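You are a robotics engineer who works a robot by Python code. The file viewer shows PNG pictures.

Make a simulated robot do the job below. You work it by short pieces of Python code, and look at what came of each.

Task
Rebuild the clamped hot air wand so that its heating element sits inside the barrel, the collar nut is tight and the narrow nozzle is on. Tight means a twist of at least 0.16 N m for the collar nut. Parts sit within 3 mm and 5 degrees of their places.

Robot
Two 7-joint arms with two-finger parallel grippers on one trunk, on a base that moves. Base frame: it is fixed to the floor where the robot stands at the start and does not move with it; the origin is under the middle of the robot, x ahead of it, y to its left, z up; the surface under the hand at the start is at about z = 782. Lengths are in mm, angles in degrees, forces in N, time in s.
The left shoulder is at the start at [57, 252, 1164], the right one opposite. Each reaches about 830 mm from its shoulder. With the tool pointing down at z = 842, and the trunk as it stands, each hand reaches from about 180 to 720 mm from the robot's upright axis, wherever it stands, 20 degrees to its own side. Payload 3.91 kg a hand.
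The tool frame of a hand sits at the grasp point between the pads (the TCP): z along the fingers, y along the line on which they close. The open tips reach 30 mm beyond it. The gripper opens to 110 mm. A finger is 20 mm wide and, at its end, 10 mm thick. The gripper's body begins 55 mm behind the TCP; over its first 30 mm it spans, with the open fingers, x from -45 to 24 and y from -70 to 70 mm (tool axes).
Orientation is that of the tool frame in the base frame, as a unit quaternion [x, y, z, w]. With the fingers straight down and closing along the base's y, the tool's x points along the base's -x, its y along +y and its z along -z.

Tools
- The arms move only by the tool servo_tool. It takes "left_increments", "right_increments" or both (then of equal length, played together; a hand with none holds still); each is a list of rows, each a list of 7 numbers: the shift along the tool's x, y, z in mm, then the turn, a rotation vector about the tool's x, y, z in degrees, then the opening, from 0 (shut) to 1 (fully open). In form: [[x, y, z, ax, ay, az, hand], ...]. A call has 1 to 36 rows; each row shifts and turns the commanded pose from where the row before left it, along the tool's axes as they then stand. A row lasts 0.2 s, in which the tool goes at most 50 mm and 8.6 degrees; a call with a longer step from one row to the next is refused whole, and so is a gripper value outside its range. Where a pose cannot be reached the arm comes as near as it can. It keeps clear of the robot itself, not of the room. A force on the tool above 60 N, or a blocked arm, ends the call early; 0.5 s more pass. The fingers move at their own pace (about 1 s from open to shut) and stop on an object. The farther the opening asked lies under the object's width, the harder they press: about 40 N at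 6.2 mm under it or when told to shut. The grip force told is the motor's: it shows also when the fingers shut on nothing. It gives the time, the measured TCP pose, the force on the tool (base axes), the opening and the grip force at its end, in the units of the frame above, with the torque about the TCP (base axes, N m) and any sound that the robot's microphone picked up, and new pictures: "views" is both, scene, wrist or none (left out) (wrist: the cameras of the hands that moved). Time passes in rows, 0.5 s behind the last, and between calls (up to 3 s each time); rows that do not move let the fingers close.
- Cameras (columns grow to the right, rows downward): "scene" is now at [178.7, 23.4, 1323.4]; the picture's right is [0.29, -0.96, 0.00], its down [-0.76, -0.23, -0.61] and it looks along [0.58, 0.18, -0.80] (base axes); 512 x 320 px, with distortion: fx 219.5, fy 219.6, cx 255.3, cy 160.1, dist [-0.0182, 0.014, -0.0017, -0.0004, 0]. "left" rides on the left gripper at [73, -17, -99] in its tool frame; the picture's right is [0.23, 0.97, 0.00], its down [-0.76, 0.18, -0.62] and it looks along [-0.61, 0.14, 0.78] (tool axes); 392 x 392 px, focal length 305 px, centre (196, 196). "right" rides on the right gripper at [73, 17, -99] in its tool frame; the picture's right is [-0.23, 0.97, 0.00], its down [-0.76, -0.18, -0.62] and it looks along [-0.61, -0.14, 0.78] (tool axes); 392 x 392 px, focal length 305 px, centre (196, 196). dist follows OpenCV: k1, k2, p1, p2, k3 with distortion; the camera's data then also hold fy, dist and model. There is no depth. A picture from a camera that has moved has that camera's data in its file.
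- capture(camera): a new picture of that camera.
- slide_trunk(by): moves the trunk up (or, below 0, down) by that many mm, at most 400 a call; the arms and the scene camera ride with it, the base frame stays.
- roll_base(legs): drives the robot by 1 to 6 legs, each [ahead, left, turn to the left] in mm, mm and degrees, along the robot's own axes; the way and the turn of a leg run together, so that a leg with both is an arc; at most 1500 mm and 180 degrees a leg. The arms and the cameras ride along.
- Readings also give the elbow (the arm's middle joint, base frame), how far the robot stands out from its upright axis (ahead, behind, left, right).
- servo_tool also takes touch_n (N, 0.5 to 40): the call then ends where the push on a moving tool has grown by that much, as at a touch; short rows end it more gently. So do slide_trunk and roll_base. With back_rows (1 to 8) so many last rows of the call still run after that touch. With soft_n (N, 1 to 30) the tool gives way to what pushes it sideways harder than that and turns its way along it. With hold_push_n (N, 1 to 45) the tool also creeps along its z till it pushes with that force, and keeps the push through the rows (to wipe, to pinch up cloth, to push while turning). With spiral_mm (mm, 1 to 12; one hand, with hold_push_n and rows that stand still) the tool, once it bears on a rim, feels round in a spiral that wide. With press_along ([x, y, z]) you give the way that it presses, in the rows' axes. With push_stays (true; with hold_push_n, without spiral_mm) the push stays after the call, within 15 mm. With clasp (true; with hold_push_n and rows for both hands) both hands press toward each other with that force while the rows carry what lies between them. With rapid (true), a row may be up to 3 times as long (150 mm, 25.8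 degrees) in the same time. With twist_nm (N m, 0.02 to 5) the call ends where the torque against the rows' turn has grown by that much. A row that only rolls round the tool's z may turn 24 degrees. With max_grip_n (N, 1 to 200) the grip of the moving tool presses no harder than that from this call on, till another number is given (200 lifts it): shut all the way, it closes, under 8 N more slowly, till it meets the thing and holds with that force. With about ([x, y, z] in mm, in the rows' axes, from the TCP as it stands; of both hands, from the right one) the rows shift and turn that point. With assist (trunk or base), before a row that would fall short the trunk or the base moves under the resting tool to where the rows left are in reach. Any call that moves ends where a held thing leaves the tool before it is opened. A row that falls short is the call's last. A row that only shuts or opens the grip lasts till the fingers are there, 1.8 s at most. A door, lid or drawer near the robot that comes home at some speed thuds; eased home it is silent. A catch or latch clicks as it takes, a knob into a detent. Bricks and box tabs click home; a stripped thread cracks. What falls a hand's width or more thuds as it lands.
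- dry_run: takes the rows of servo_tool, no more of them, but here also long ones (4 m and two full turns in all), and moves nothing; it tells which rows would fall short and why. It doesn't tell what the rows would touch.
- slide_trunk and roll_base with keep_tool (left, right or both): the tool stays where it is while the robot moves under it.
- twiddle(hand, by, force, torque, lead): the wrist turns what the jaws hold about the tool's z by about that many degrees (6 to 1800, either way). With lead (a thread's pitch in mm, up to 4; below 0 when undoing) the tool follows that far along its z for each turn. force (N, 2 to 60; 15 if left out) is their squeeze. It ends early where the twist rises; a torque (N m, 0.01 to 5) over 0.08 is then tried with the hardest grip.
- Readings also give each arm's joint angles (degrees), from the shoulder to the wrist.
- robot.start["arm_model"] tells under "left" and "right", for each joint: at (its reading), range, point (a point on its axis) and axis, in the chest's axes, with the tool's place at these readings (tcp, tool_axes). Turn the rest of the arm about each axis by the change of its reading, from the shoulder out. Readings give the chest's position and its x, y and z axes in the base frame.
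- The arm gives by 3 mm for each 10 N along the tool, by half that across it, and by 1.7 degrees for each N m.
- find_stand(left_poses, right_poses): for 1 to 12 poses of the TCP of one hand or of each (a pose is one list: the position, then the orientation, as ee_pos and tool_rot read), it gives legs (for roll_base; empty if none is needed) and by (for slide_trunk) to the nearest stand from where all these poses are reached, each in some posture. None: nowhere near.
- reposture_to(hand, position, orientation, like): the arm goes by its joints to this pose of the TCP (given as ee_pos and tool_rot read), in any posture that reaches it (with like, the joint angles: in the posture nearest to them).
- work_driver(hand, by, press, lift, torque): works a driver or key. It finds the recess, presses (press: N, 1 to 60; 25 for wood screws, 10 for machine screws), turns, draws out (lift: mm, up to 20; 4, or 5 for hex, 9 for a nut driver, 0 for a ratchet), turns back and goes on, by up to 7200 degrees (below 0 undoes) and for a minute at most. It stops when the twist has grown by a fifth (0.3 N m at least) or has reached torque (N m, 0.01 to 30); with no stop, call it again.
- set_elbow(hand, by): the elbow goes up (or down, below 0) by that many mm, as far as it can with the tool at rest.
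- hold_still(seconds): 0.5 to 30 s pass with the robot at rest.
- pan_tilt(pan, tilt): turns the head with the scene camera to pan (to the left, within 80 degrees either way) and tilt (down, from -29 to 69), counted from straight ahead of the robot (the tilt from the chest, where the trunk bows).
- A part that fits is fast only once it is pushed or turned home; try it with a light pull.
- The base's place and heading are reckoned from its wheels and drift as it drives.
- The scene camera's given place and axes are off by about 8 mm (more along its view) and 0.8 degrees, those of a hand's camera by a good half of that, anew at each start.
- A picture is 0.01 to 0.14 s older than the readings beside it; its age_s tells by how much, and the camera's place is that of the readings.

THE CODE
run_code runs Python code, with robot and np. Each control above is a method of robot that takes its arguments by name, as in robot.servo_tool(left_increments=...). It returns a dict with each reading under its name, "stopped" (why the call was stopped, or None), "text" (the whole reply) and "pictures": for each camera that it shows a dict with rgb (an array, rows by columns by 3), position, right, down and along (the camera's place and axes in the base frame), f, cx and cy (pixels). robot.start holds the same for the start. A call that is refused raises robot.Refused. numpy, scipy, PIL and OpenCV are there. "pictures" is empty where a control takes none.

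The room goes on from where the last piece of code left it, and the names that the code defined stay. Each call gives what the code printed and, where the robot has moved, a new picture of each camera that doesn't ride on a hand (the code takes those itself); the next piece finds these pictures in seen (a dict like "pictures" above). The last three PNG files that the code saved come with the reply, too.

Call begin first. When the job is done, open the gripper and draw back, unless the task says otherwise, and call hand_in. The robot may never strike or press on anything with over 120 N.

Request:
begin()

```text
The code runs in /workdir/runs/start0.
clock: 0.0
left_ee_pos: [386.8, 456.8, 1104.8]
left_tool_rot: [-0.001, 1.0, -0.001, 0.0]
left_contact_force: [0.8, 0.2, -0.3]
left_wrist_torque: [0.02, -0.02, 0.03]
left_opening: 110.2
left_gripper_force: 0.0
left_joint angles: [12.3, 104.6, 24.8, 111.7, 108.0, -96.1, 27.3]
left_elbow: [103.7, 571.8, 1251.1]
right_ee_pos: [432.5, -6.5, 1165.0]
right_tool_rot: [0.0, 1.0, 0.0, 0.0]
right_contact_force: [-0.6, 0.3, 0.0]
right_wrist_torque: [0.01, -0.01, 0.0]
right_opening: 109.9
right_gripper_force: 0.0
right_joint angles: [128.2, 11.9, -73.9, 92.2, 105.3, -107.9, 84.7]
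right_elbow: [377.2, -291.8, 1253.1]
trunk travel left (down, up): [-425.0, 89.0]
robot x, y, heading: [-1.7, -0.6, -0.1]
stands out: [481.0, 280.0, 644.0, 358.0]
chest position: [37.9, -1.0, 1170.8]
chest axes: [[0.913, 0.0, -0.4079], [0.0, 1.0, 0.0], [0.4079, 0.0, 0.913]]
head pan, tilt: [16.8, 52.7]
at 0 s; pictures: scene
```

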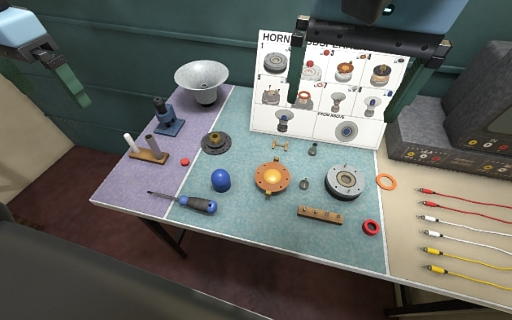

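```python
from PIL import Image
import cv2, json
print(robot.start.keys())
print(robot.start['arm_model'])
def save(p,name,scale=2,crop=None):
    im=Image.fromarray(p['rgb'])
    if crop: im=im.crop(crop)
    im=im.resize((int(im.width*scale),int(im.height*scale)),Image.LANCZOS)
    im.save(name)
r=robot.capture(camera='scene')
p=r['pictures']['scene']
print({k:v for k,v in p.items() if k!='rgb'})
save(p,'s0.png',3)
save(p,'s0c.png',6,(90,50,260,220))
r=robot.capture(camera='left')
save(r['pictures']['left'],'l0.png',2)
```

```text
dict_keys(['stopped', 'text', 'clock', 'left_ee_pos', 'left_tool_rot', 'left_contact_force', 'left_wrist_torque', 'left_opening', 'left_gripper_force', 'left_joint angles', 'left_elbow', 'right_ee_pos', 'right_tool_rot', 'right_contact_force', 'right_wrist_torque', 'right_opening', 'right_gripper_force', 'right_joint angles', 'right_elbow', 'trunk travel left (down, up)', 'robot x, y, heading', 'stands out', 'chest position', 'chest axes', 'head pan, tilt', 'pictures', 'arm_model'])
{'left': {'at': [12.34, 104.55, 24.77, 111.7, 107.97, -96.1, 27.34], 'range': [[-66.0, 170.0], [-23.0, 147.0], [-147.0, 147.0], [2.0, 144.0], [-164.0, 164.0], [-115.0, 115.0], [-172.0, 172.0]], 'point': [[20.0, 182.0, 0.0], [20.0, 252.0, 0.0], [14.6, 348.6, 24.5], [26.1, 571.0, 99.4], [108.6, 552.0, 157.8], [268.1, 456.8, 253.4], [290.5, 456.8, 203.2]], 'axis': [[0.0, -1.0, 0.0], [0.9769, 0.0, 0.2137], [0.0537, -0.9679, -0.2454], [0.5972, 0.2281, -0.769], [-0.7634, 0.4557, -0.4577], [-0.4183, -0.8888, -0.1873], [-0.4082, -0.0002, 0.9129]], 'slides': [False, False, False, False, False, False, False], 'tcp': [345.6, 456.8, 79.9], 'tool_axes': [[-0.9129, -0.001, -0.4082], [-0.001, 1.0, -0.0002], [0.4082, 0.0002, -0.9129]]}, 'right': {'at': [128.21, 11.9, -73.91, 92.16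, 105.29, -107.94, 84.66], 'range': [[-66.0, 170.0], [-23.0, 147.0], [-147.0, 147.0], [2.0, 144.0], [-164.0, 164.0], [-115.0, 115.0], [-172.0, 172.0]], 'point': [[20.0, -182.0, 0.0], [20.0, -252.0, 0.0], [96.8, -272.6, 60.4], [275.4, -292.4, 211.6], [294.0, -204.4, 261.4], [284.7, -6.5, 327.6], [307.1, -6.5, 277.4]], 'axis': [[0.0, -1.0, 0.0], [0.6186, 0.0, -0.7857], [0.7689, -0.2061, 0.6053], [-0.6392, -0.2713, 0.7196], [-0.0448, 0.9473, 0.3173], [0.9091, -0.0931, 0.4061], [0.4078, 0.0, -0.9131]], 'slides': [False, False, False, False, False, False, False], 'tcp': [362.2, -6.5, 154.2], 'tool_axes': [[-0.9131, 0.0001, -0.4078], [0.0, 1.0, 0.0], [0.4078, 0.0, -0.9131]]}}
{'position': array([ 178.7,   23.4, 1323.4]), 'right': array([ 0.2889, -0.9574,  0.    ]), 'down': array([-0.7612, -0.2297, -0.6064]), 'along': array([ 0.5806,  0.1752, -0.7951]), 'f': 219.5, 'cx': 255.3, 'cy': 160.1, 'fy': 219.6, 'dist': array([-0.0182,  0.014 , -0.0017, -0.0004,  0.    ]), 'model': 'radial', 'age_s': 0.037}
at 0 s; pictures: s0.png, s0c.png, l0.png
```

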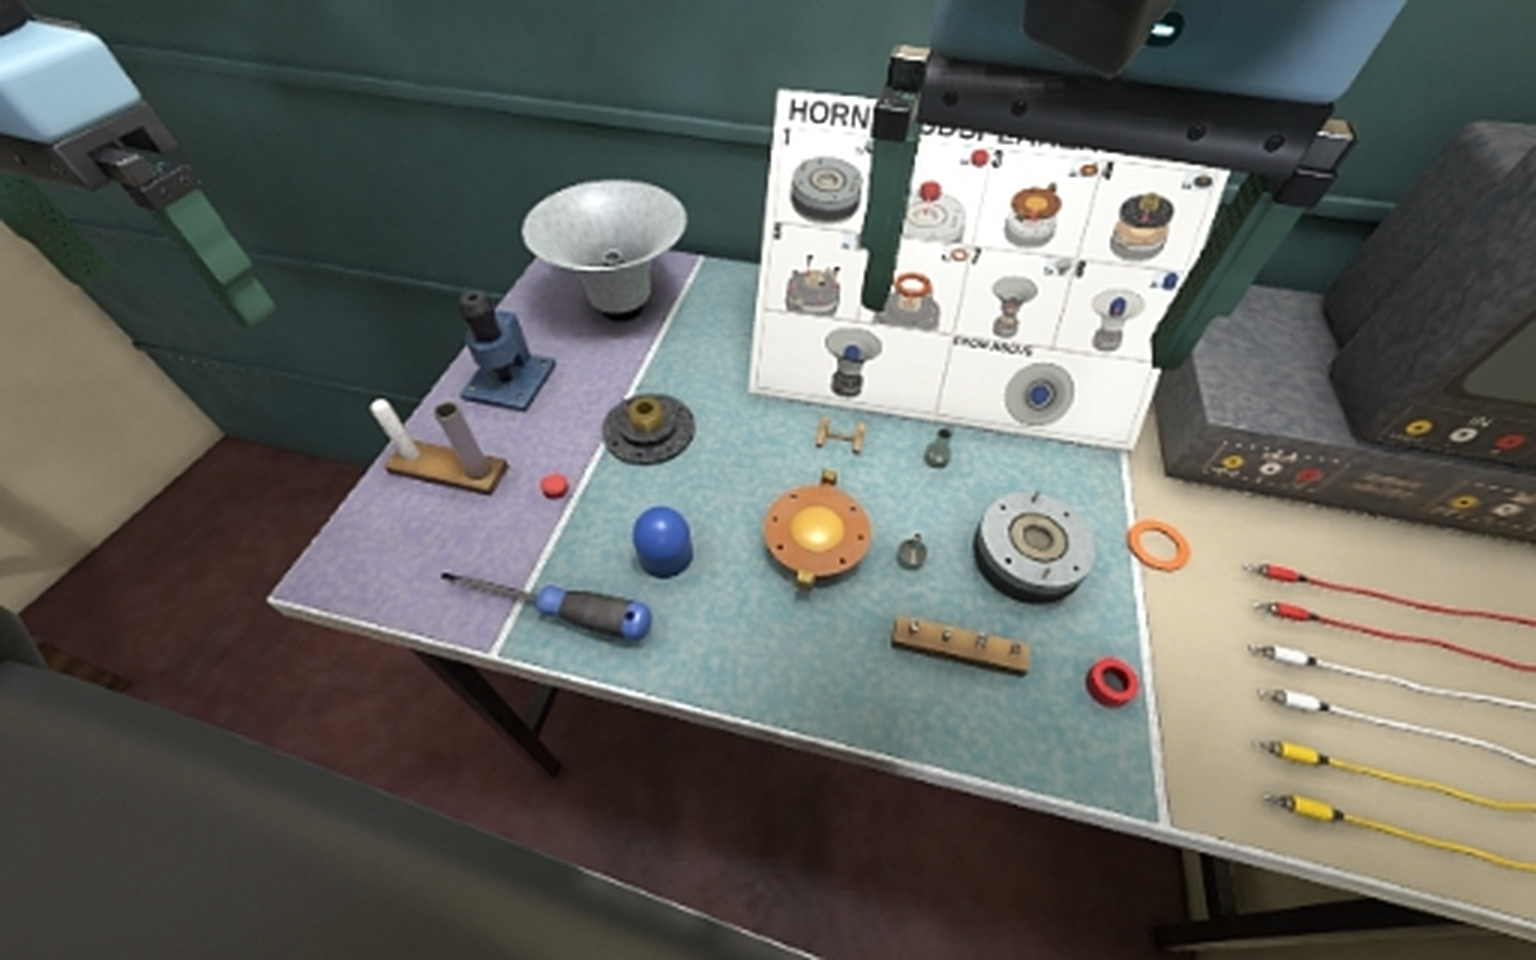

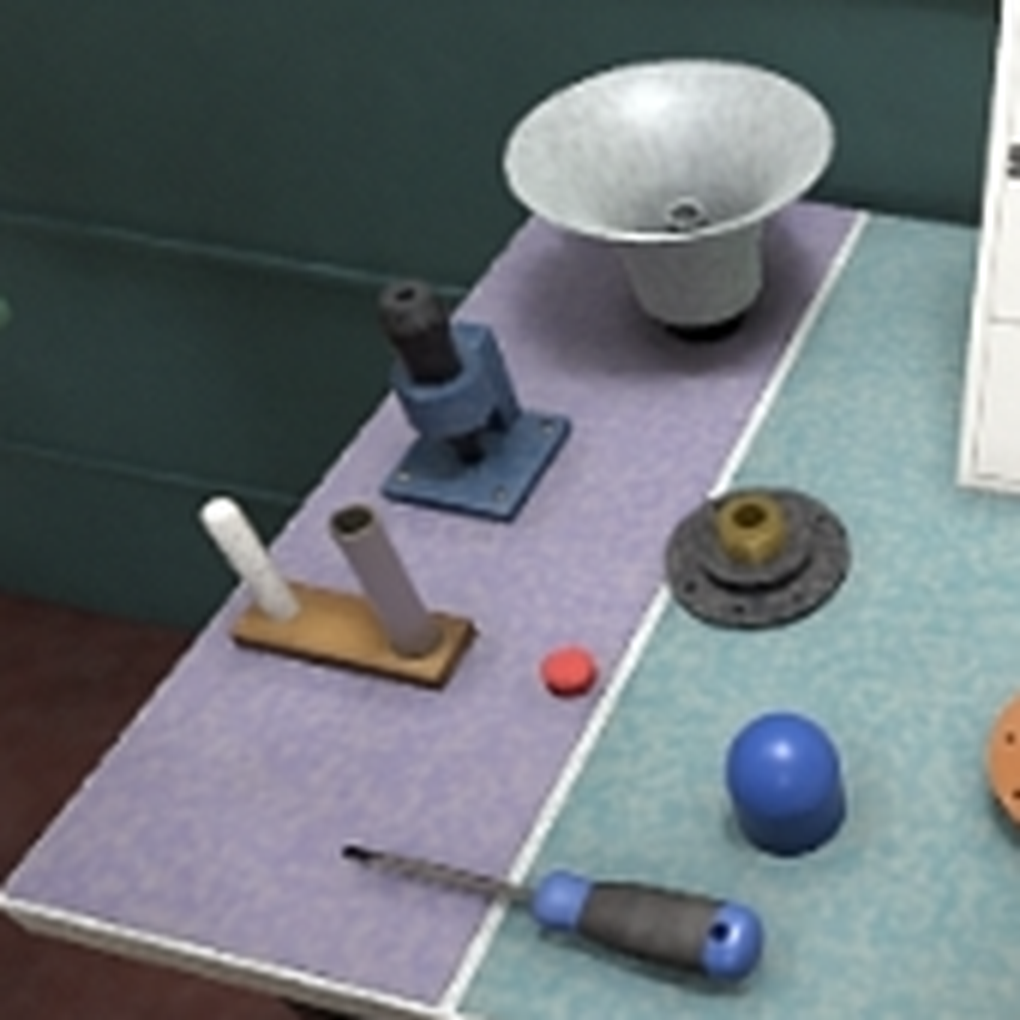

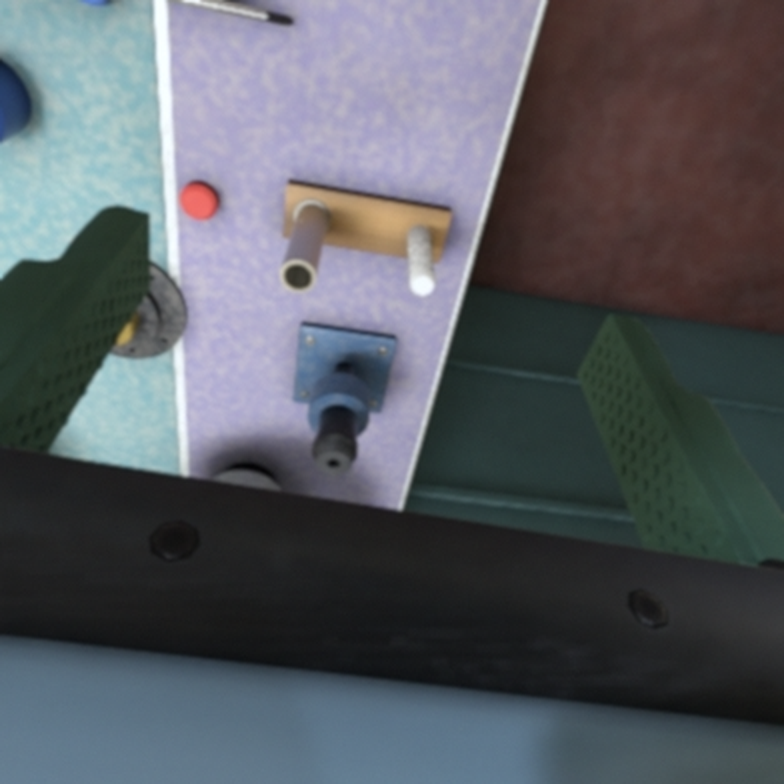

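```python
from scipy.spatial.transform import Rotation as Rot
np.set_printoptions(precision=2,suppress=True,linewidth=160)
def ray(p,u,v):
    if 'dist' in p and p['dist'] is not None and np.any(p['dist']):
        K=np.array([[p['f'],0,p['cx']],[0,p.get('fy',p['f']),p['cy']],[0,0,1]])
        x,y=cv2.undistortPoints(np.array([[[u,v]]],float),K,np.array(p['dist'],float))[0,0]
    else:
        x=(u-p['cx'])/p['f']; y=(v-p['cy'])/p.get('fy',p['f'])
    d=np.array(p['along'])+x*np.array(p['right'])+y*np.array(p['down'])
    return np.array(p['position'],float),d/np.linalg.norm(d)
def onz(p,u,v,z):
    o,d=ray(p,u,v); return o+d*(z-o[2])/d[2]
def proj(p,X):
    X=np.atleast_2d(np.array(X,float))-p['position']
    c=np.stack([X@p['right'],X@p['down'],X@p['along']],1)
    K=np.array([[p['f'],0,p['cx']],[0,p.get('fy',p['f']),p['cy']],[0,0,1]])
    d=np.array(p['dist'],float) if 'dist' in p and p['dist'] is not None else np.zeros(5)
    return cv2.projectPoints(c,np.zeros(3),np.zeros(3),K,d)[0][:,0,:]
def tri(obs):
    A=np.zeros((3,3));b=np.zeros(3);rs=[]
    for p,u,v in obs:
        o,d=ray(p,u,v);M=np.eye(3)-np.outer(d,d);A+=M;b+=M@o;rs.append((o,M))
    X=np.linalg.solve(A,b)
    return X,[round(float(np.linalg.norm(M@(X-o))),2) for o,M in rs]
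S0=p
L0=r['pictures']['left']
print({k:v for k,v in L0.items() if k!='rgb'})
for n,(u,v) in dict(clampbase=(508,385),elbase=(410,455),barbase=(478,470),redcap=(554,486),nozA=(937,455),nozB=(911,553),ring=(1112,685),H=(840,437),corner=(270,600),edge2=(1165,825),horn=(618,305),screwd=(600,615),card1=(750,390),card2=(1130,447)).items():
    print(n,onz(S0,u/3,v/3,782))
print(tri([(S0,446/3,410/3),(L0,299/2,275/2)]))
print(tri([(S0,380/3,406/3),(L0,422/2,285/2)]))
print(tri([(S0,474/3,297/3),(L0,334/2,462/2)]))
print(tri([(S0,554/3,484/3),(L0,199/2,201/2)]))
r=robot.capture(camera='right')
save(r['pictures']['right'],'r0.png',2)
```

```text
{'position': array([ 312.4,  439.5, 1203.7]), 'right': array([-0.23,  0.97, -0.  ]), 'down': array([0.76, 0.18, 0.62]), 'along': array([ 0.61,  0.14, -0.78]), 'f': 305.0, 'cx': 196.0, 'cy': 196.0, 'age_s': 0.017}
clampbase [620.58 470.4  782.  ]
elbase [496.29 516.48 782.  ]
barbase [499.54 435.63 782.  ]
redcap [503.88 349.19 782.  ]
nozA [659.14 -22.26 782.  ]
nozB [530.44 -15.24 782.  ]
ring [ 450.71 -198.27  782.  ]
H [654.06  82.56 782.  ]
corner [311.22 535.81 782.  ]
edge2 [ 350.87 -234.54  782.  ]
horn [792.31 409.14 782.  ]
screwd [385.69 241.14 782.  ]
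card1 [694.18 198.12 782.  ]
card2 [ 730.53 -221.01  782.  ]
(array([490.72, 424.28, 883.24]), [1.6, 1.6])
(array([486.06, 498.02, 871.73]), [0.95, 0.95])
(array([621.36, 468.53, 901.94]), [3.01, 3.01])
(array([499.77, 344.93, 790.92]), [0.9, 0.9])
at 0 s; pictures: r0.png
```

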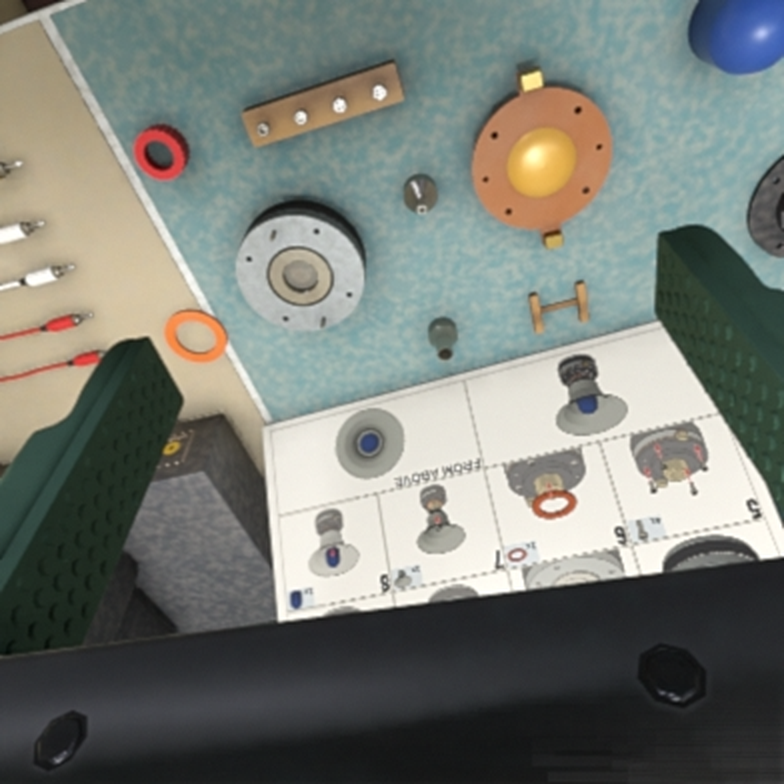

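```python
st=dict(robot.start)
def upd(r):
    global st
    for k,v in r.items():
        if k not in('pictures',): st[k]=v
    return r
def pose(h):
    return np.array(st[h+'_ee_pos'],float),Rot.from_quat(st[h+'_tool_rot'])
def brief(h,r=None):
    P,R=pose(h)
    print(h,'pos',P,'zax',np.round(R.as_matrix()[:,2],3),'yax',np.round(R.as_matrix()[:,1],3),'F',st[h+'_contact_force'],'T',st[h+'_wrist_torque'],'open',st[h+'_opening'],'gf',st[h+'_gripper_force'],'stopped',st.get('stopped'))
grip={'left':1.0,'right':1.0}
RD=Rot.from_quat([0,1,0,0])
def Rdown(yaw=0):
    return Rot.from_euler('z',yaw,degrees=True)*RD
def rows_to(P0,R0,P1,R1,g,step=30,astep=7):
    P1=np.array(P1,float)
    dv=(R0.inv()*R1).as_rotvec()
    n=int(max(1,np.ceil(np.linalg.norm(P1-P0)/step),np.ceil(np.degrees(np.linalg.norm(dv))/astep)))
    rows=[];R=R0
    for i in range(n):
        d=R.inv().apply((P1-P0)/n)
        rows.append([*map(float,d),*map(float,np.degrees(dv/n)),float(g)])
        R=R*Rot.from_rotvec(dv/n)
    return rows
def servo(h,rows,**kw):
    r=upd(robot.servo_tool(**{h+'_increments':rows},**kw))
    grip[h]=rows[-1][6]
    return r
def move(h,P1,R1=None,g=None,step=30,astep=7,quiet=False,**kw):
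    P0,R0=pose(h)
    if R1 is None:R1=R0
    if g is None:g=grip[h]
    rows=rows_to(P0,R0,P1,R1,g,step,astep)
    while rows:
        r=servo(h,rows[:36],**kw);rows=rows[36:]
        if r['stopped']:break
    if not quiet: brief(h)
    return r
def dry(h,P1,R1=None):
    P0,R0=pose(h)
    if R1 is None:R1=R0
    rows=rows_to(P0,R0,P1,R1,grip[h],50,8.5)
    print(robot.dry_run(**{h+'_increments':rows})['text'])
def cap(c):
    return robot.capture(camera=c)['pictures'][c]
def saveR(p,name,scale=2,crop=None):
    im=Image.fromarray(p['rgb'])
    if crop: im=im.crop(crop)
    im=im.resize((int(im.width*scale),int(im.height*scale)),Image.LANCZOS).rotate(180)
    im.save(name)
R0p=r['pictures']['right']
print(tri([(S0,1112/3,678/3),(R0p,160/2,155/2)]))
print(tri([(S0,944/3,433/3),(R0p,445/2,353/2)]))
print(tri([(S0,917/3,536/3),(R0p,422/2,209/2)]))
dry('right',[500,-15,930],Rdown(0))
r=move('right',[500,-15,960],Rdown(0))
print(r['text'])
R1p=cap('right');save(R1p,'r1.png',2.5)
```

```text
(array([ 469.77, -208.62,  757.27]), [0.13, 0.13])
(array([705.4 , -21.66, 769.46]), [4.85, 4.85])
(array([551.75, -13.68, 781.95]), [4.08, 4.08])
every row is in reach
right pos [499.7 -14.4 959.5] zax [ 0.  0. -1.] yax [0. 1. 0.] F [-0.3, -0.2, 0.9] T [0.02, -0.03, 0.0] open 109.9 gf 0.1 stopped None
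clock: 2.0
left_ee_pos: [387.0, 456.8, 1104.8]
left_tool_rot: [-0.001, 1.0, -0.001, 0.0]
left_contact_force: [-0.3, -0.4, 0.1]
left_wrist_torque: [-0.04, -0.02, 0.03]
left_opening: 110.2
left_gripper_force: 0.1
left_joint angles: [12.0, 104.6, 24.6, 111.7, 107.8, -95.8, 27.3]
left_elbow: [101.4, 567.0, 1254.4]
right_ee_pos: [499.7, -14.4, 959.5]
right_tool_rot: [0.0, 1.0, 0.0, 0.0]
right_contact_force: [-0.3, -0.2, 0.9]
right_wrist_torque: [0.02, -0.03, 0.0]
right_opening: 109.9
right_gripper_force: 0.1
right_joint angles: [113.7, 13.6, -92.5, 87.7, 90.0, -87.5, 74.0]
right_elbow: [387.6, -298.9, 1163.1]
right joints allow a turn about the tool's z of: [90.0, -240.0]
trunk travel left (down, up): [-425.0, 89.0]
robot x, y, heading: [-1.7, -0.6, -0.1]
stands out: [546.0, 280.0, 644.0, 363.0]
chest position: [37.7, 0.3, 1174.2]
chest axes: [[0.9144, 0.0, -0.4047], [0.0, 1.0, 0.0], [0.4047, 0.0, 0.9144]]
head pan, tilt: [16.8, 52.7]
at 2 s; pictures: scene, r1.png
```

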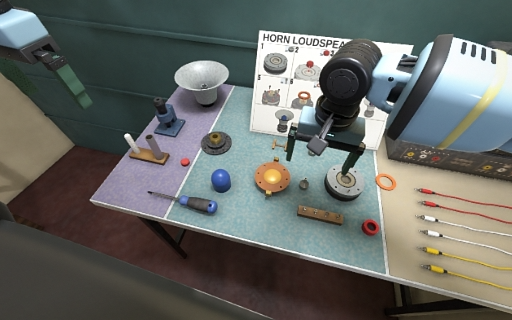

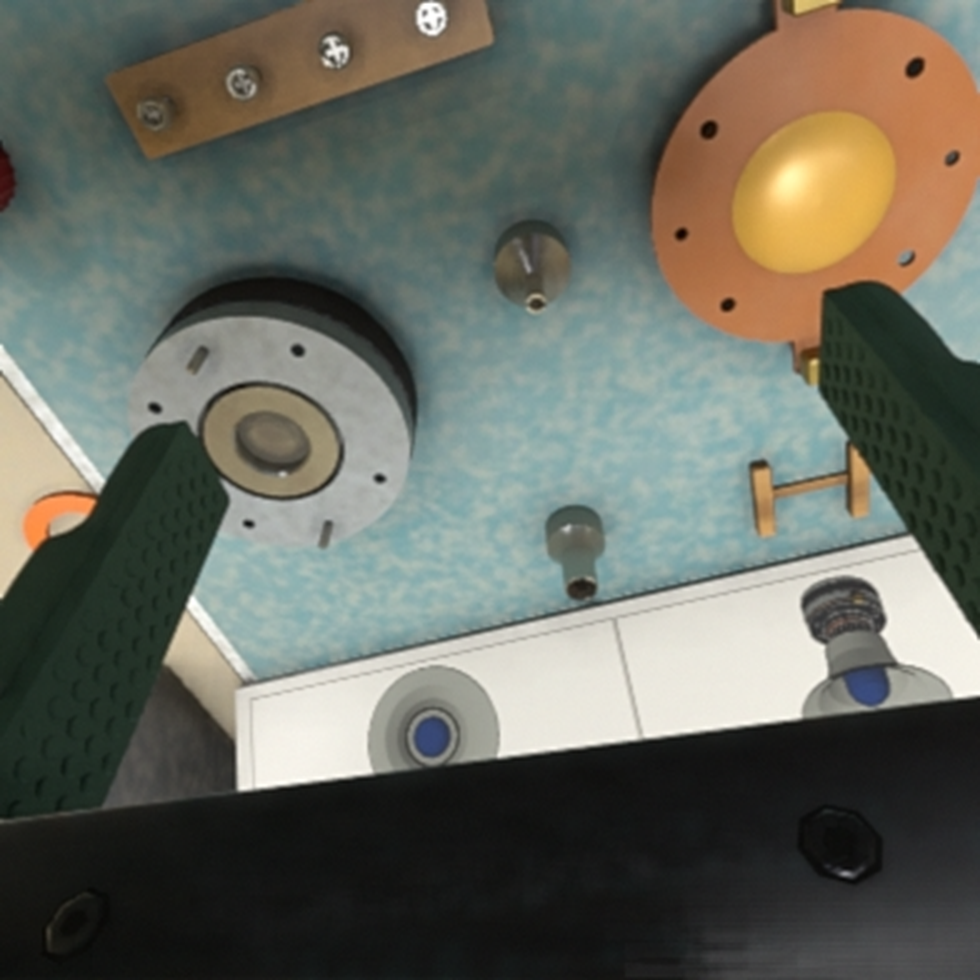

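```python
print(tri([(R1p,536/2.5,302/2.5),(R0p,422/2,209/2)]))
print(tri([(R1p,581/2.5,587/2.5),(R0p,445/2,353/2)]))
print(tri([(R1p,150/2.5,159/2.5),(R0p,254/2,147/2)]))
print(tri([(R1p,236/2.5,688/2.5),(R0p,264/2,425/2)]))
ims=[]
for pan,tilt in [(-40,40),(60,40),(10,15)]:
    r=upd(robot.pan_tilt(pan=pan,tilt=tilt)); ims.append(r['pictures']['scene'])
for i,p in enumerate(ims): save(p,f'p{i}.png',2)
r=upd(robot.pan_tilt(pan=35,tilt=45))
```

```text
(array([544.06,  -7.76, 802.11]), [1.02, 1.02])
(array([665.35, -12.63, 827.5 ]), [0.99, 0.99])
(array([ 470.19, -120.31,  797.47]), [1.22, 1.22])
(array([ 734.4 , -212.2 ,  795.52]), [0.3, 0.3])
at 9 s; pictures: scene, p0.png, p1.png, p2.png
```

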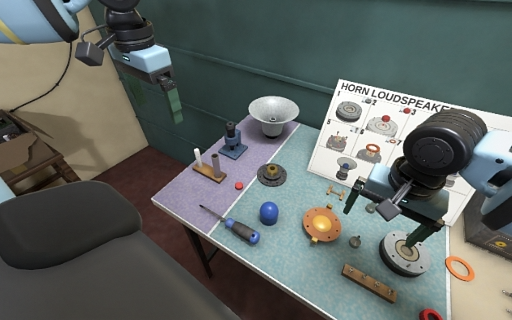

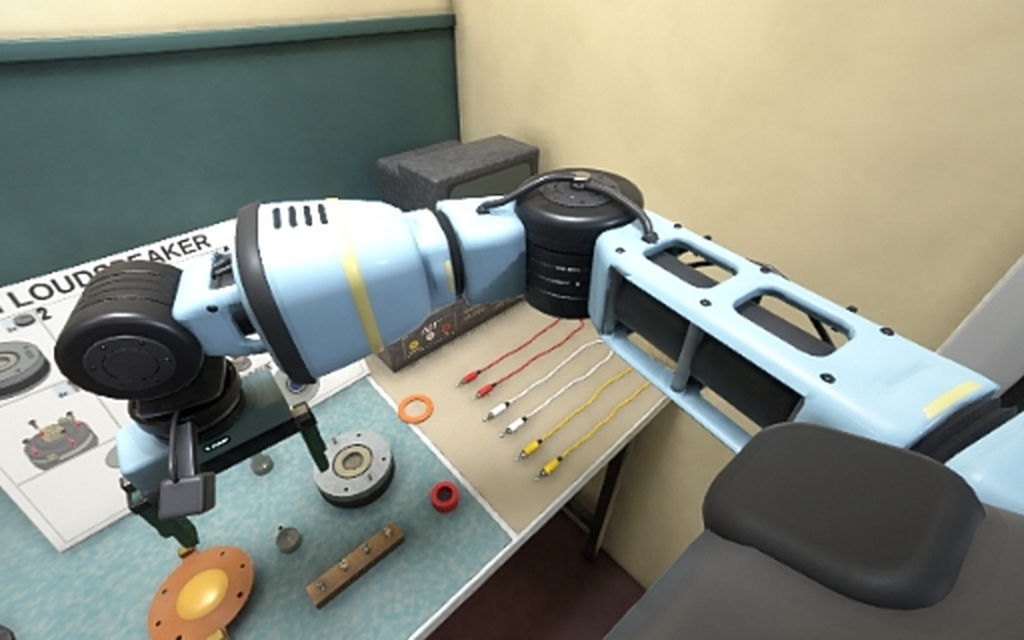

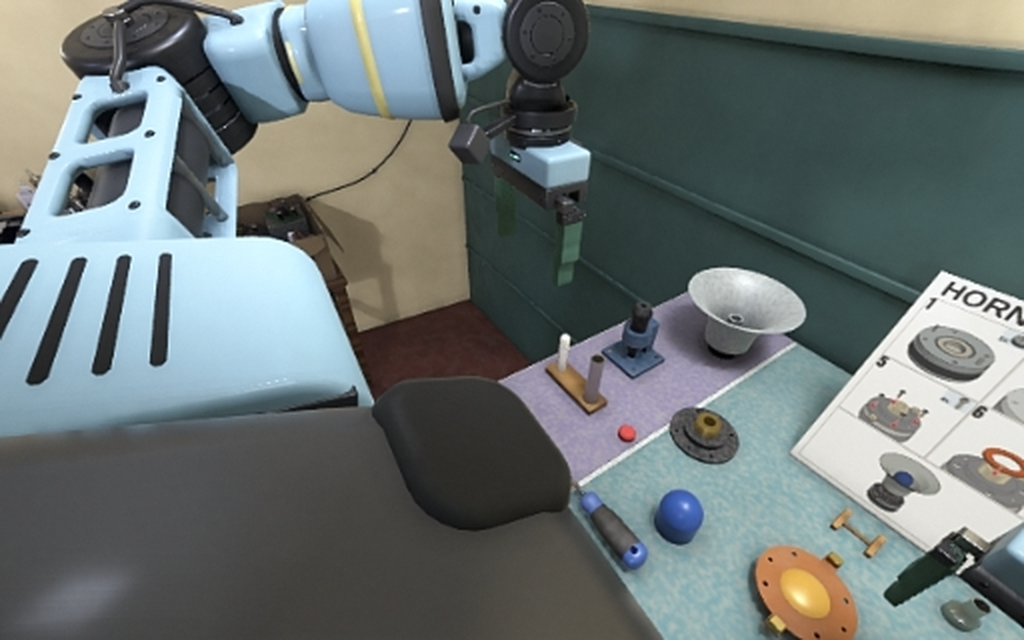

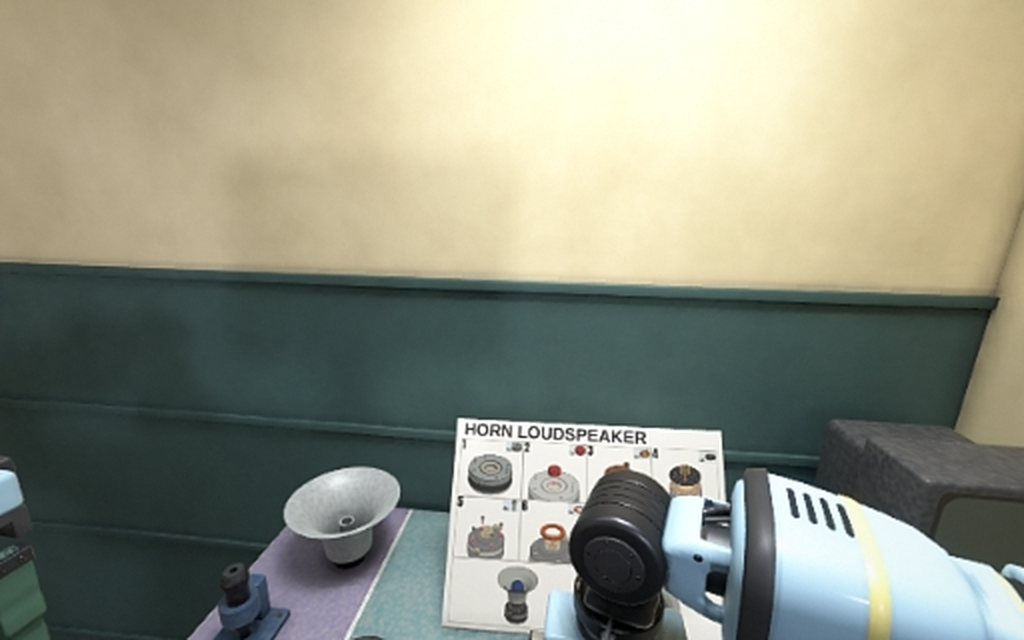

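```python
Ls=[]
def capL(h='left'):
    p=cap(h);P,R=pose(h);p['P']=P;p['R']=R;return p
r=move('left',[440,460,1000],Rdown(0))
p=capL();Ls.append(p);save(p,'l1.png',2.5)
r=move('left',[560,465,990],Rdown(0))
p=capL();Ls.append(p);save(p,'l2.png',2.5)
print(r['text'])
```

```text
left pos [441.  460.2 999. ] zax [-0. -0. -1.] yax [-0.  1. -0.] F [0.9, 0.1, -0.1] T [-0.01, -0.04, 0.01] open 110.2 gf 0.1 stopped None
left pos [559.6 463.7 989.5] zax [ 0.  0. -1.] yax [0.01 1.   0.  ] F [0.5, -0.2, 0.2] T [0.01, 0.0, -0.01] open 110.2 gf 0.0 stopped None
clock: 11.4
left_ee_pos: [559.6, 463.7, 989.5]
left_tool_rot: [0.004, 1.0, 0.002, 0.0]
left_contact_force: [0.5, -0.2, 0.2]
left_wrist_torque: [0.01, 0.0, -0.01]
left_opening: 110.2
left_gripper_force: 0.0
left_joint angles: [-33.2, 131.5, 34.9, 74.5, 119.8, -69.9, 9.8]
left_elbow: [266.5, 489.7, 1272.1]
right_ee_pos: [499.4, -14.8, 961.2]
right_tool_rot: [0.0, 1.0, 0.0, 0.0]
right_contact_force: [0.1, 0.2, 0.4]
right_wrist_torque: [0.02, -0.01, 0.0]
right_opening: 109.9
right_gripper_force: 0.1
right_joint angles: [113.8, 13.7, -92.5, 87.8, 90.0, -87.5, 74.1]
right_elbow: [387.5, -301.1, 1164.0]
left joints allow a turn about the tool's z of: [180.0, -170.0]
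trunk travel left (down, up): [-425.0, 89.0]
robot x, y, heading: [-1.7, -0.6, -0.1]
stands out: [604.0, 280.0, 567.0, 363.0]
chest position: [37.7, 0.3, 1174.2]
chest axes: [[0.9145, 0.0001, -0.4047], [-0.0001, 1.0, 0.0], [0.4047, 0.0, 0.9145]]
head pan, tilt: [34.9, 45.0]
at 11 s; pictures: scene, l1.png, l2.png
```

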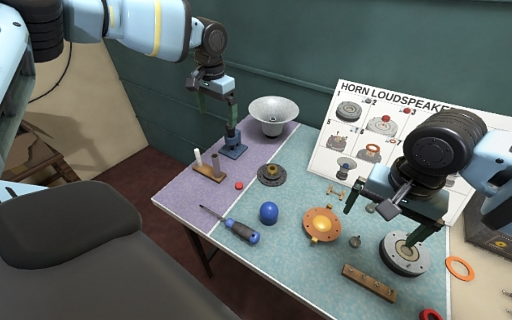

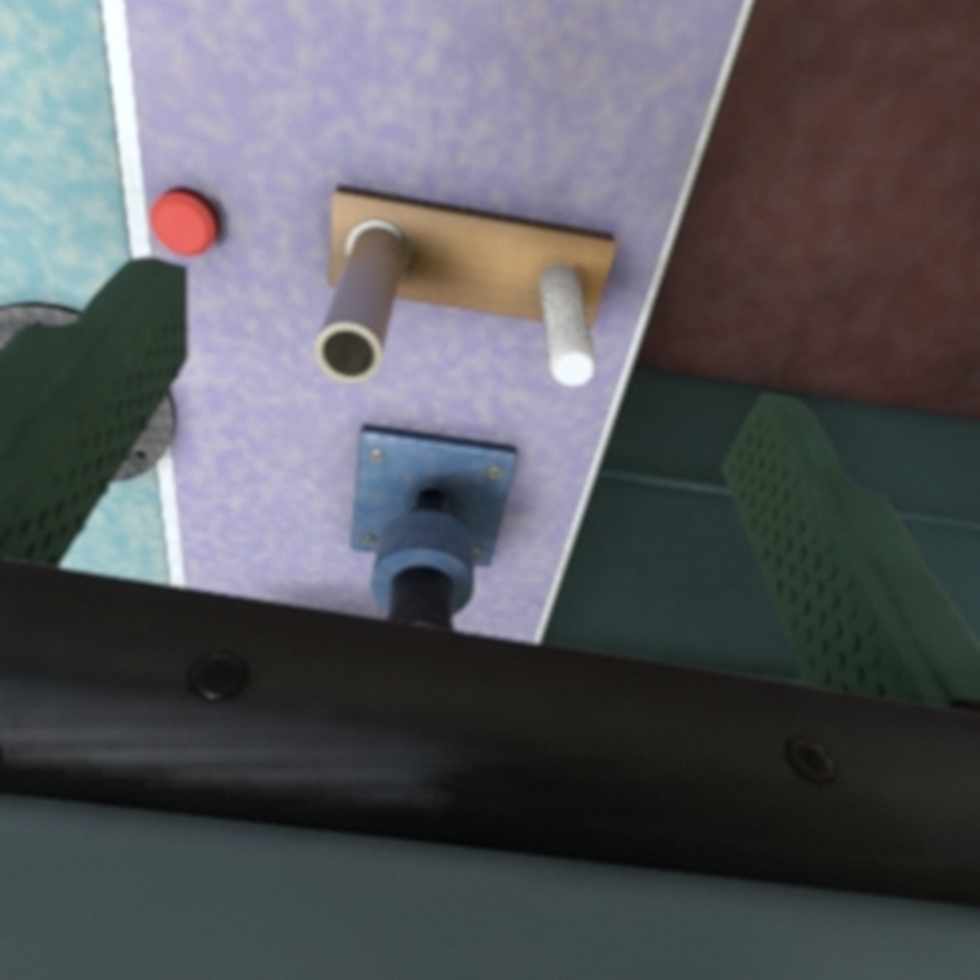

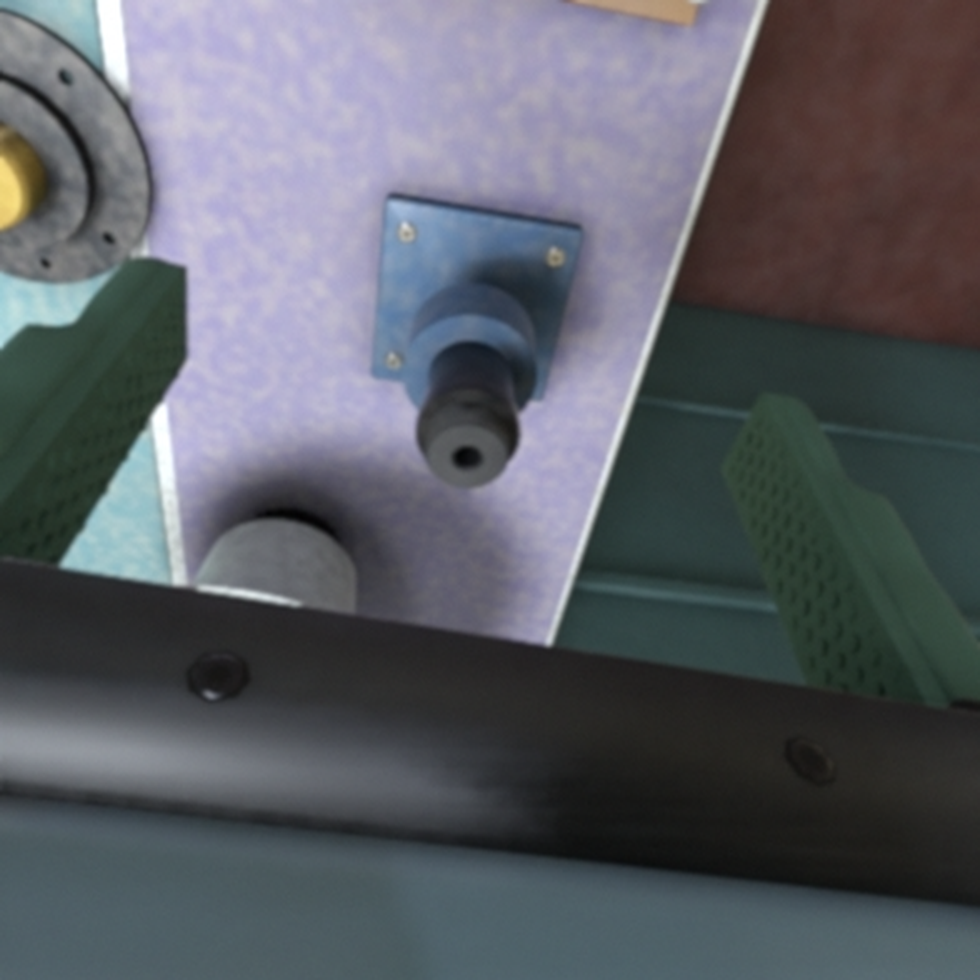

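```python
L1,L2=Ls
print('screw1',tri([(L1,377/2.5,456/2.5),(L2,407/2.5,233/2.5)]))
print('screw2',tri([(L1,495/2.5,472/2.5),(L2,556/2.5,257/2.5)]))
print('hole',tri([(L0,334/2,463/2),(L2,466/2.5,457/2.5)]))
print('bar',tri([(L0,299/2,275/2),(L1,349/2.5,351/2.5)]))
print('el',tri([(L0,422/2,285/2),(L1,572/2.5,368/2.5)]))
print('rack',tri([(L0,289/2,183/2),(L1,336/2.5,191/2.5)]),tri([(L0,452/2,210/2),(L1,615/2.5,239/2.5)]))
q=[0,1,0,0]
poses=[[455,-198,815]+q,[544,-8,815]+q,[490,425,880]+q,[486,498,880]+q,[621,468,930]+q,[621,468,1100]+q]
r=robot.find_stand(left_poses=poses);print(r['text'])
for ps in poses: 
    print(ps[:3]);dry('left',ps[:3],Rdown(0))
```

```text
screw1 (array([600.87, 438.91, 787.05]), [0.28, 0.28])
screw2 (array([597.42, 499.53, 786.58]), [0.02, 0.02])
hole (array([628.37, 470.23, 891.94]), [0.66, 0.66])
bar (array([502.15, 423.89, 860.89]), [0.9, 0.9])
el (array([479.28, 496.01, 883.78]), [0.47, 0.47])
rack (array([486.61, 401.18, 753.74]), [0.04, 0.04]) (array([467.42, 519.  , 787.18]), [0.81, 0.81])
legs: [[150.0, -75.0, 0.0]]
by: 0.0
[455, -198, 815]
left hand would fall short: row 7, 8, 9, 10, 11, 12, 13, 14 (row 7: joint 1, 2 at its end (1 is at the shoulder); short by 19.0 mm and 0.0 degrees; no clear posture reaches the last pose from here; it does with the base 71.0 mm ahead and -71.0 to the left; it does with the tool turned by [-11.0, -11.0, 0.0] degrees about the base axes; with assist the robot looks for a place from which the rows are in reach)
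[544, -8, 815]
left hand would fall short: row 7, 8, 9, 10, 11 (row 7: joint 1, 2 at its end (1 is at the shoulder); short by 23.0 mm and 0.0 degrees; the last pose is in reach with the trunk moved by -300.0 mm; with assist the robot looks for a place from which the rows are in reach)
[490, 425, 880]
every row is in reach
[486, 498, 880]
every row is in reach
[621, 468, 930]
every row is in reach
[621, 468, 1100]
every row is in reach
at 11 s; pictures: scene
```

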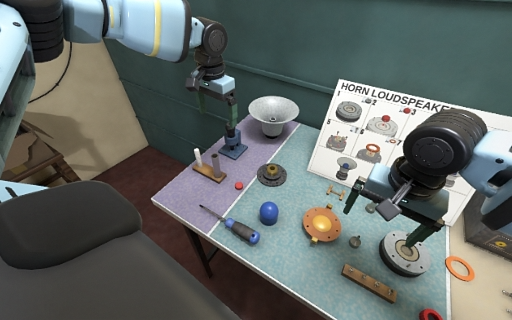

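```python
r=robot.find_stand(right_poses=poses);print(r['text'])
r=robot.find_stand(right_poses=poses,left_poses=[[621,468,930]+q,[486,498,880]+q]);print(r['text'])
P60=ims[1]
print('box',onz(P60,330/2,330/2,0),onz(P60,365/2,400/2,0),onz(P60,470/2,300/2,0))
print('leg',onz(S0,556/3,772/3,0), onz(S0,1160/3,940/3,0))
```

```text
legs: [[75.0, 150.0, 0.0], [0.0, 0.0, 60.0]]
by: 0.0
legs: [[150.0, 225.0, 0.0], [0.0, 0.0, 15.0]]
by: 0.0
box [ 187.63 1825.22    0.  ] [ 211.47 1331.01    0.  ] [ 852.34 1705.83    0.  ]
leg [363.48 494.87   0.  ] [ 415.08 -587.93    0.  ]
at 11 s; pictures: scene
```

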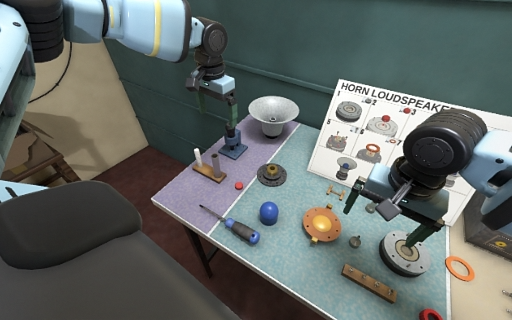

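```python
r=move('left',[420,470,1090],Rdown(0))
dry('left',[230,560,1090],Rdown(-100))
r=move('left',[230,560,1090],Rdown(-100))
pb=capL();save(pb,'lb.png',2.5)
print(st['left_joint angles'])
```

```text
left pos [ 418.8  471.2 1090.6] zax [ 0.01  0.   -1.  ] yax [-0.  1.  0.] F [0.0, 0.7, -0.8] T [0.0, -0.03, 0.01] open 110.2 gf 0.0 stopped None
every row is in reach
left pos [ 229.5  557.8 1091.8] zax [-0.01  0.   -1.  ] yax [ 0.98 -0.17 -0.01] F [0.1, -0.1, -0.1] T [0.04, -0.01, 0.01] open 110.2 gf 0.0 stopped None
[-51.5, 66.8, 103.2, 120.4, 99.0, -115.9, -91.2]
at 17 s; pictures: scene, lb.png
```

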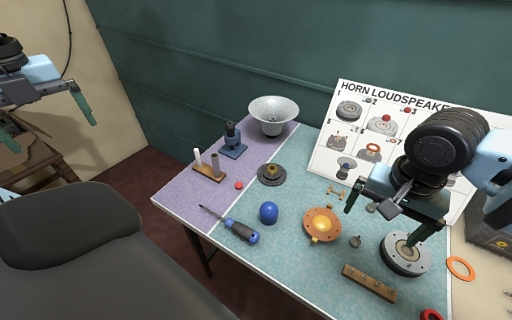

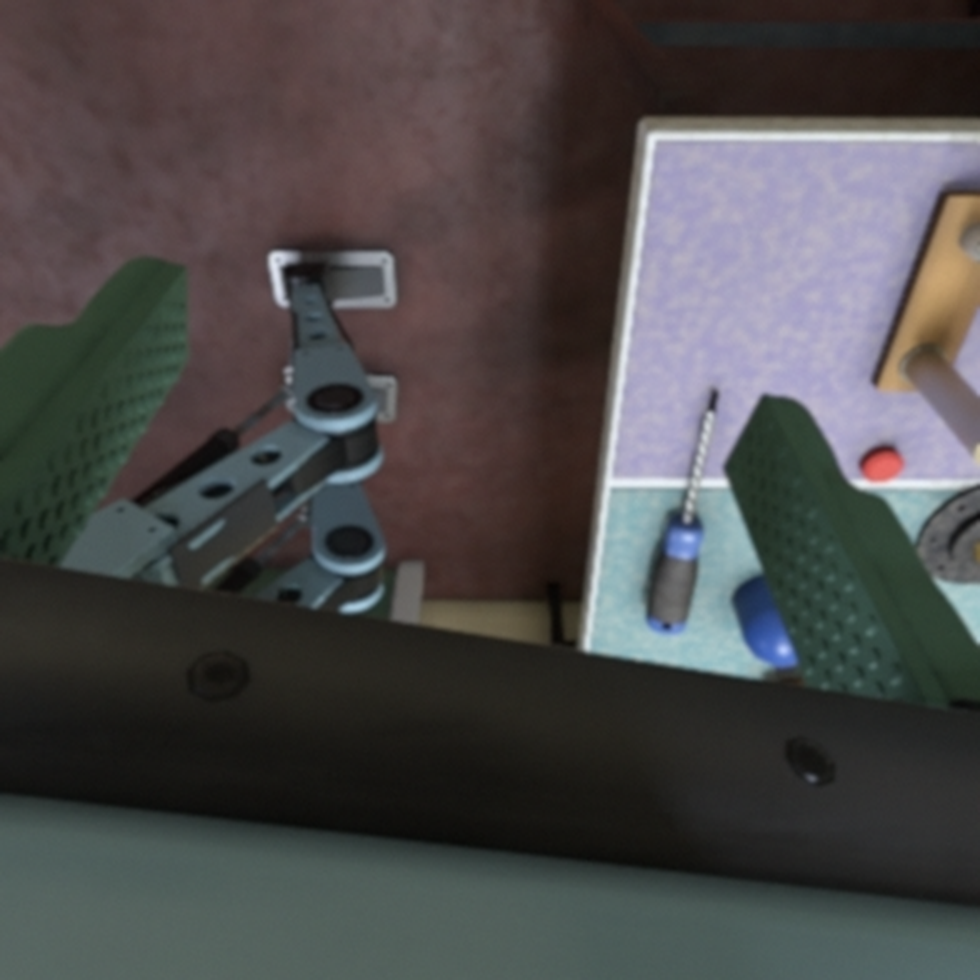

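```python
r=move('left',[330,400,1090],Rdown(0))
r=move('right',[420,-150,1060],Rdown(0))
r=upd(robot.roll_base(legs=[[0,260,0],[110,0,0],[0,0,15]]))
print(r['text'])
r=upd(robot.pan_tilt(pan=10,tilt=52))
save(r['pictures']['scene'],'s1.png',2.5)
```

```text
left pos [ 329.9  399.8 1089.1] zax [ 0.  0. -1.] yax [-0.  1.  0.] F [-0.5, -0.6, 0.0] T [-0.01, 0.01, -0.03] open 110.2 gf 0.0 stopped None
right pos [ 418.9 -149.3 1062. ] zax [ 0.  0. -1.] yax [0. 1. 0.] F [-0.4, -0.1, 0.0] T [0.0, 0.01, 0.0] open 109.9 gf 0.0 stopped None
clock: 26.6
left_ee_pos: [317.4, 730.2, 1090.5]
left_tool_rot: [-0.135, 0.991, 0.001, 0.002]
left_contact_force: [-0.8, -0.9, -0.2]
left_wrist_torque: [-0.04, -0.02, 0.03]
left_opening: 110.2
left_gripper_force: 0.1
left_joint angles: [-53.3, 93.1, 100.1, 128.8, 105.2, -107.0, 44.2]
left_elbow: [48.1, 845.0, 1182.9]
right_ee_pos: [550.8, 224.4, 1060.5]
right_tool_rot: [-0.136, 0.991, 0.0, 0.0]
right_contact_force: [-0.2, 0.7, 0.0]
right_wrist_torque: [-0.01, 0.01, 0.0]
right_opening: 109.9
right_gripper_force: 0.0
right_joint angles: [122.8, 39.7, -85.0, 116.8, 101.0, -96.4, 78.1]
right_elbow: [540.8, -81.5, 1210.8]
trunk travel left (down, up): [-427.0, 88.0]
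robot x, y, heading: [108.1, 256.1, 15.8]
stands out: [464.0, 280.0, 651.0, 507.0]
chest position: [142.9, 265.9, 1173.4]
chest axes: [[0.8805, 0.2465, -0.4048], [-0.2696, 0.963, 0.0001], [0.3899, 0.109, 0.9144]]
head pan, tilt: [34.9, 45.0]
at 28 s; pictures: scene, s1.png
```

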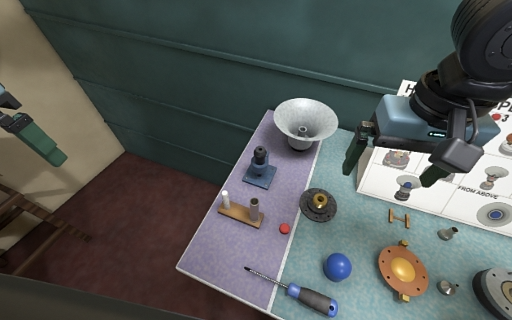

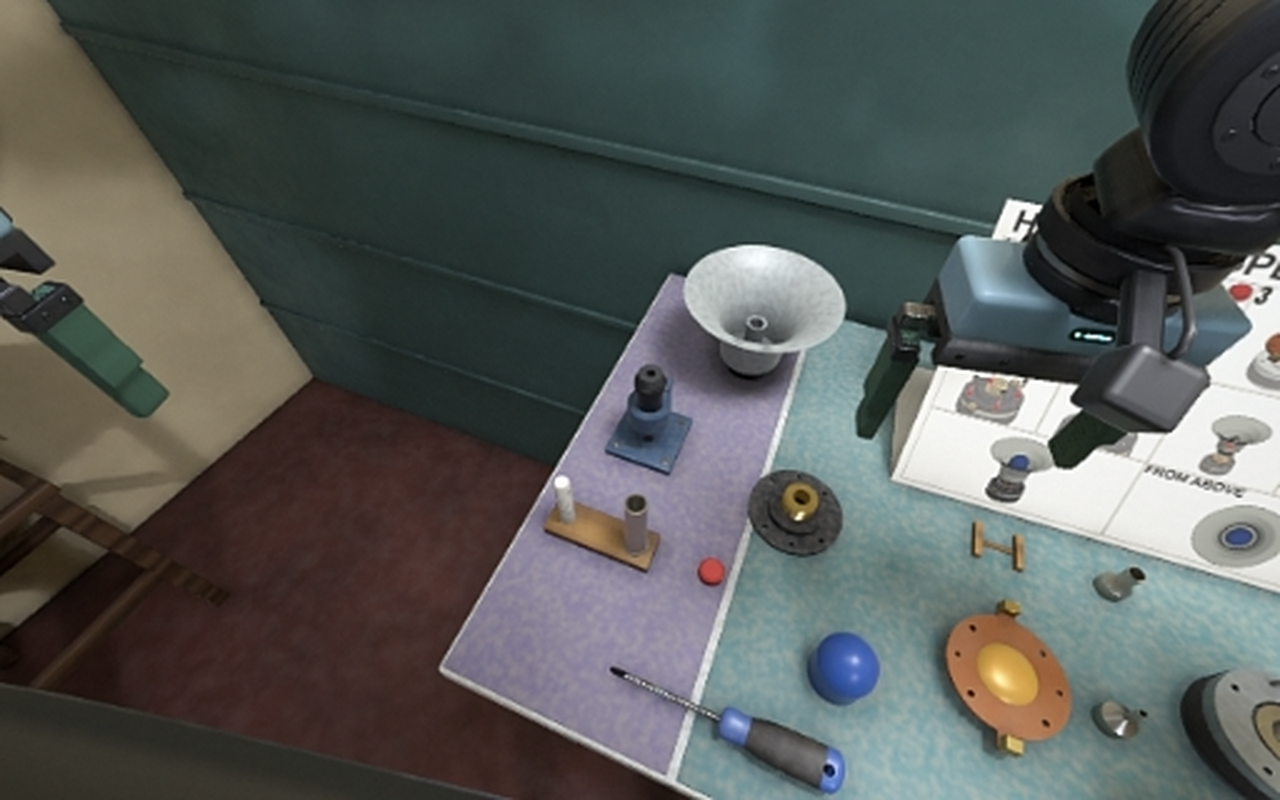

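```python
for P,yaw in [([625,470,930],45),([625,470,1100],45),([625,470,930],0),([486,498,860],45),([455,-198,815],0),([544,-8,815],0)]:
    print(P,yaw,end=' ');dry('right',P,Rdown(yaw))
Rs=[]
r=move('right',[490,400,990],Rdown(45));print(st['right_joint angles'])
p=capL('right');Rs.append(p);save(p,'a.png',2.5)
r=move('right',[580,440,980],Rdown(45));print(st['right_joint angles'])
p=capL('right');Rs.append(p);save(p,'b.png',2.5)
```

```text
[625, 470, 930] 45 every row is in reach
[625, 470, 1100] 45 every row is in reach
[625, 470, 930] 0 every row is in reach
[486, 498, 860] 45 every row is in reach
[455, -198, 815] 0 every row is in reach
[544, -8, 815] 0 every row is in reach
right pos [489.8 400.9 988.7] zax [ 0.  0. -1.] yax [-0.71  0.7   0.  ] F [0.7, 0.1, -0.8] T [0.03, 0.01, 0.0] open 109.9 gf 0.1 stopped None
[116.0, 8.6, -89.4, 100.8, 91.9, -90.5, 62.7]
right pos [580.6 439.2 980. ] zax [-0.  0. -1.] yax [-0.71  0.7   0.  ] F [-1.1, 0.0, -0.1] T [-0.02, 0.01, -0.02] open 109.9 gf 0.0 stopped None
[114.1, 2.7, -89.9, 76.1, 90.4, -90.1, 43.9]
at 31 s; pictures: scene, a.png, b.png
```

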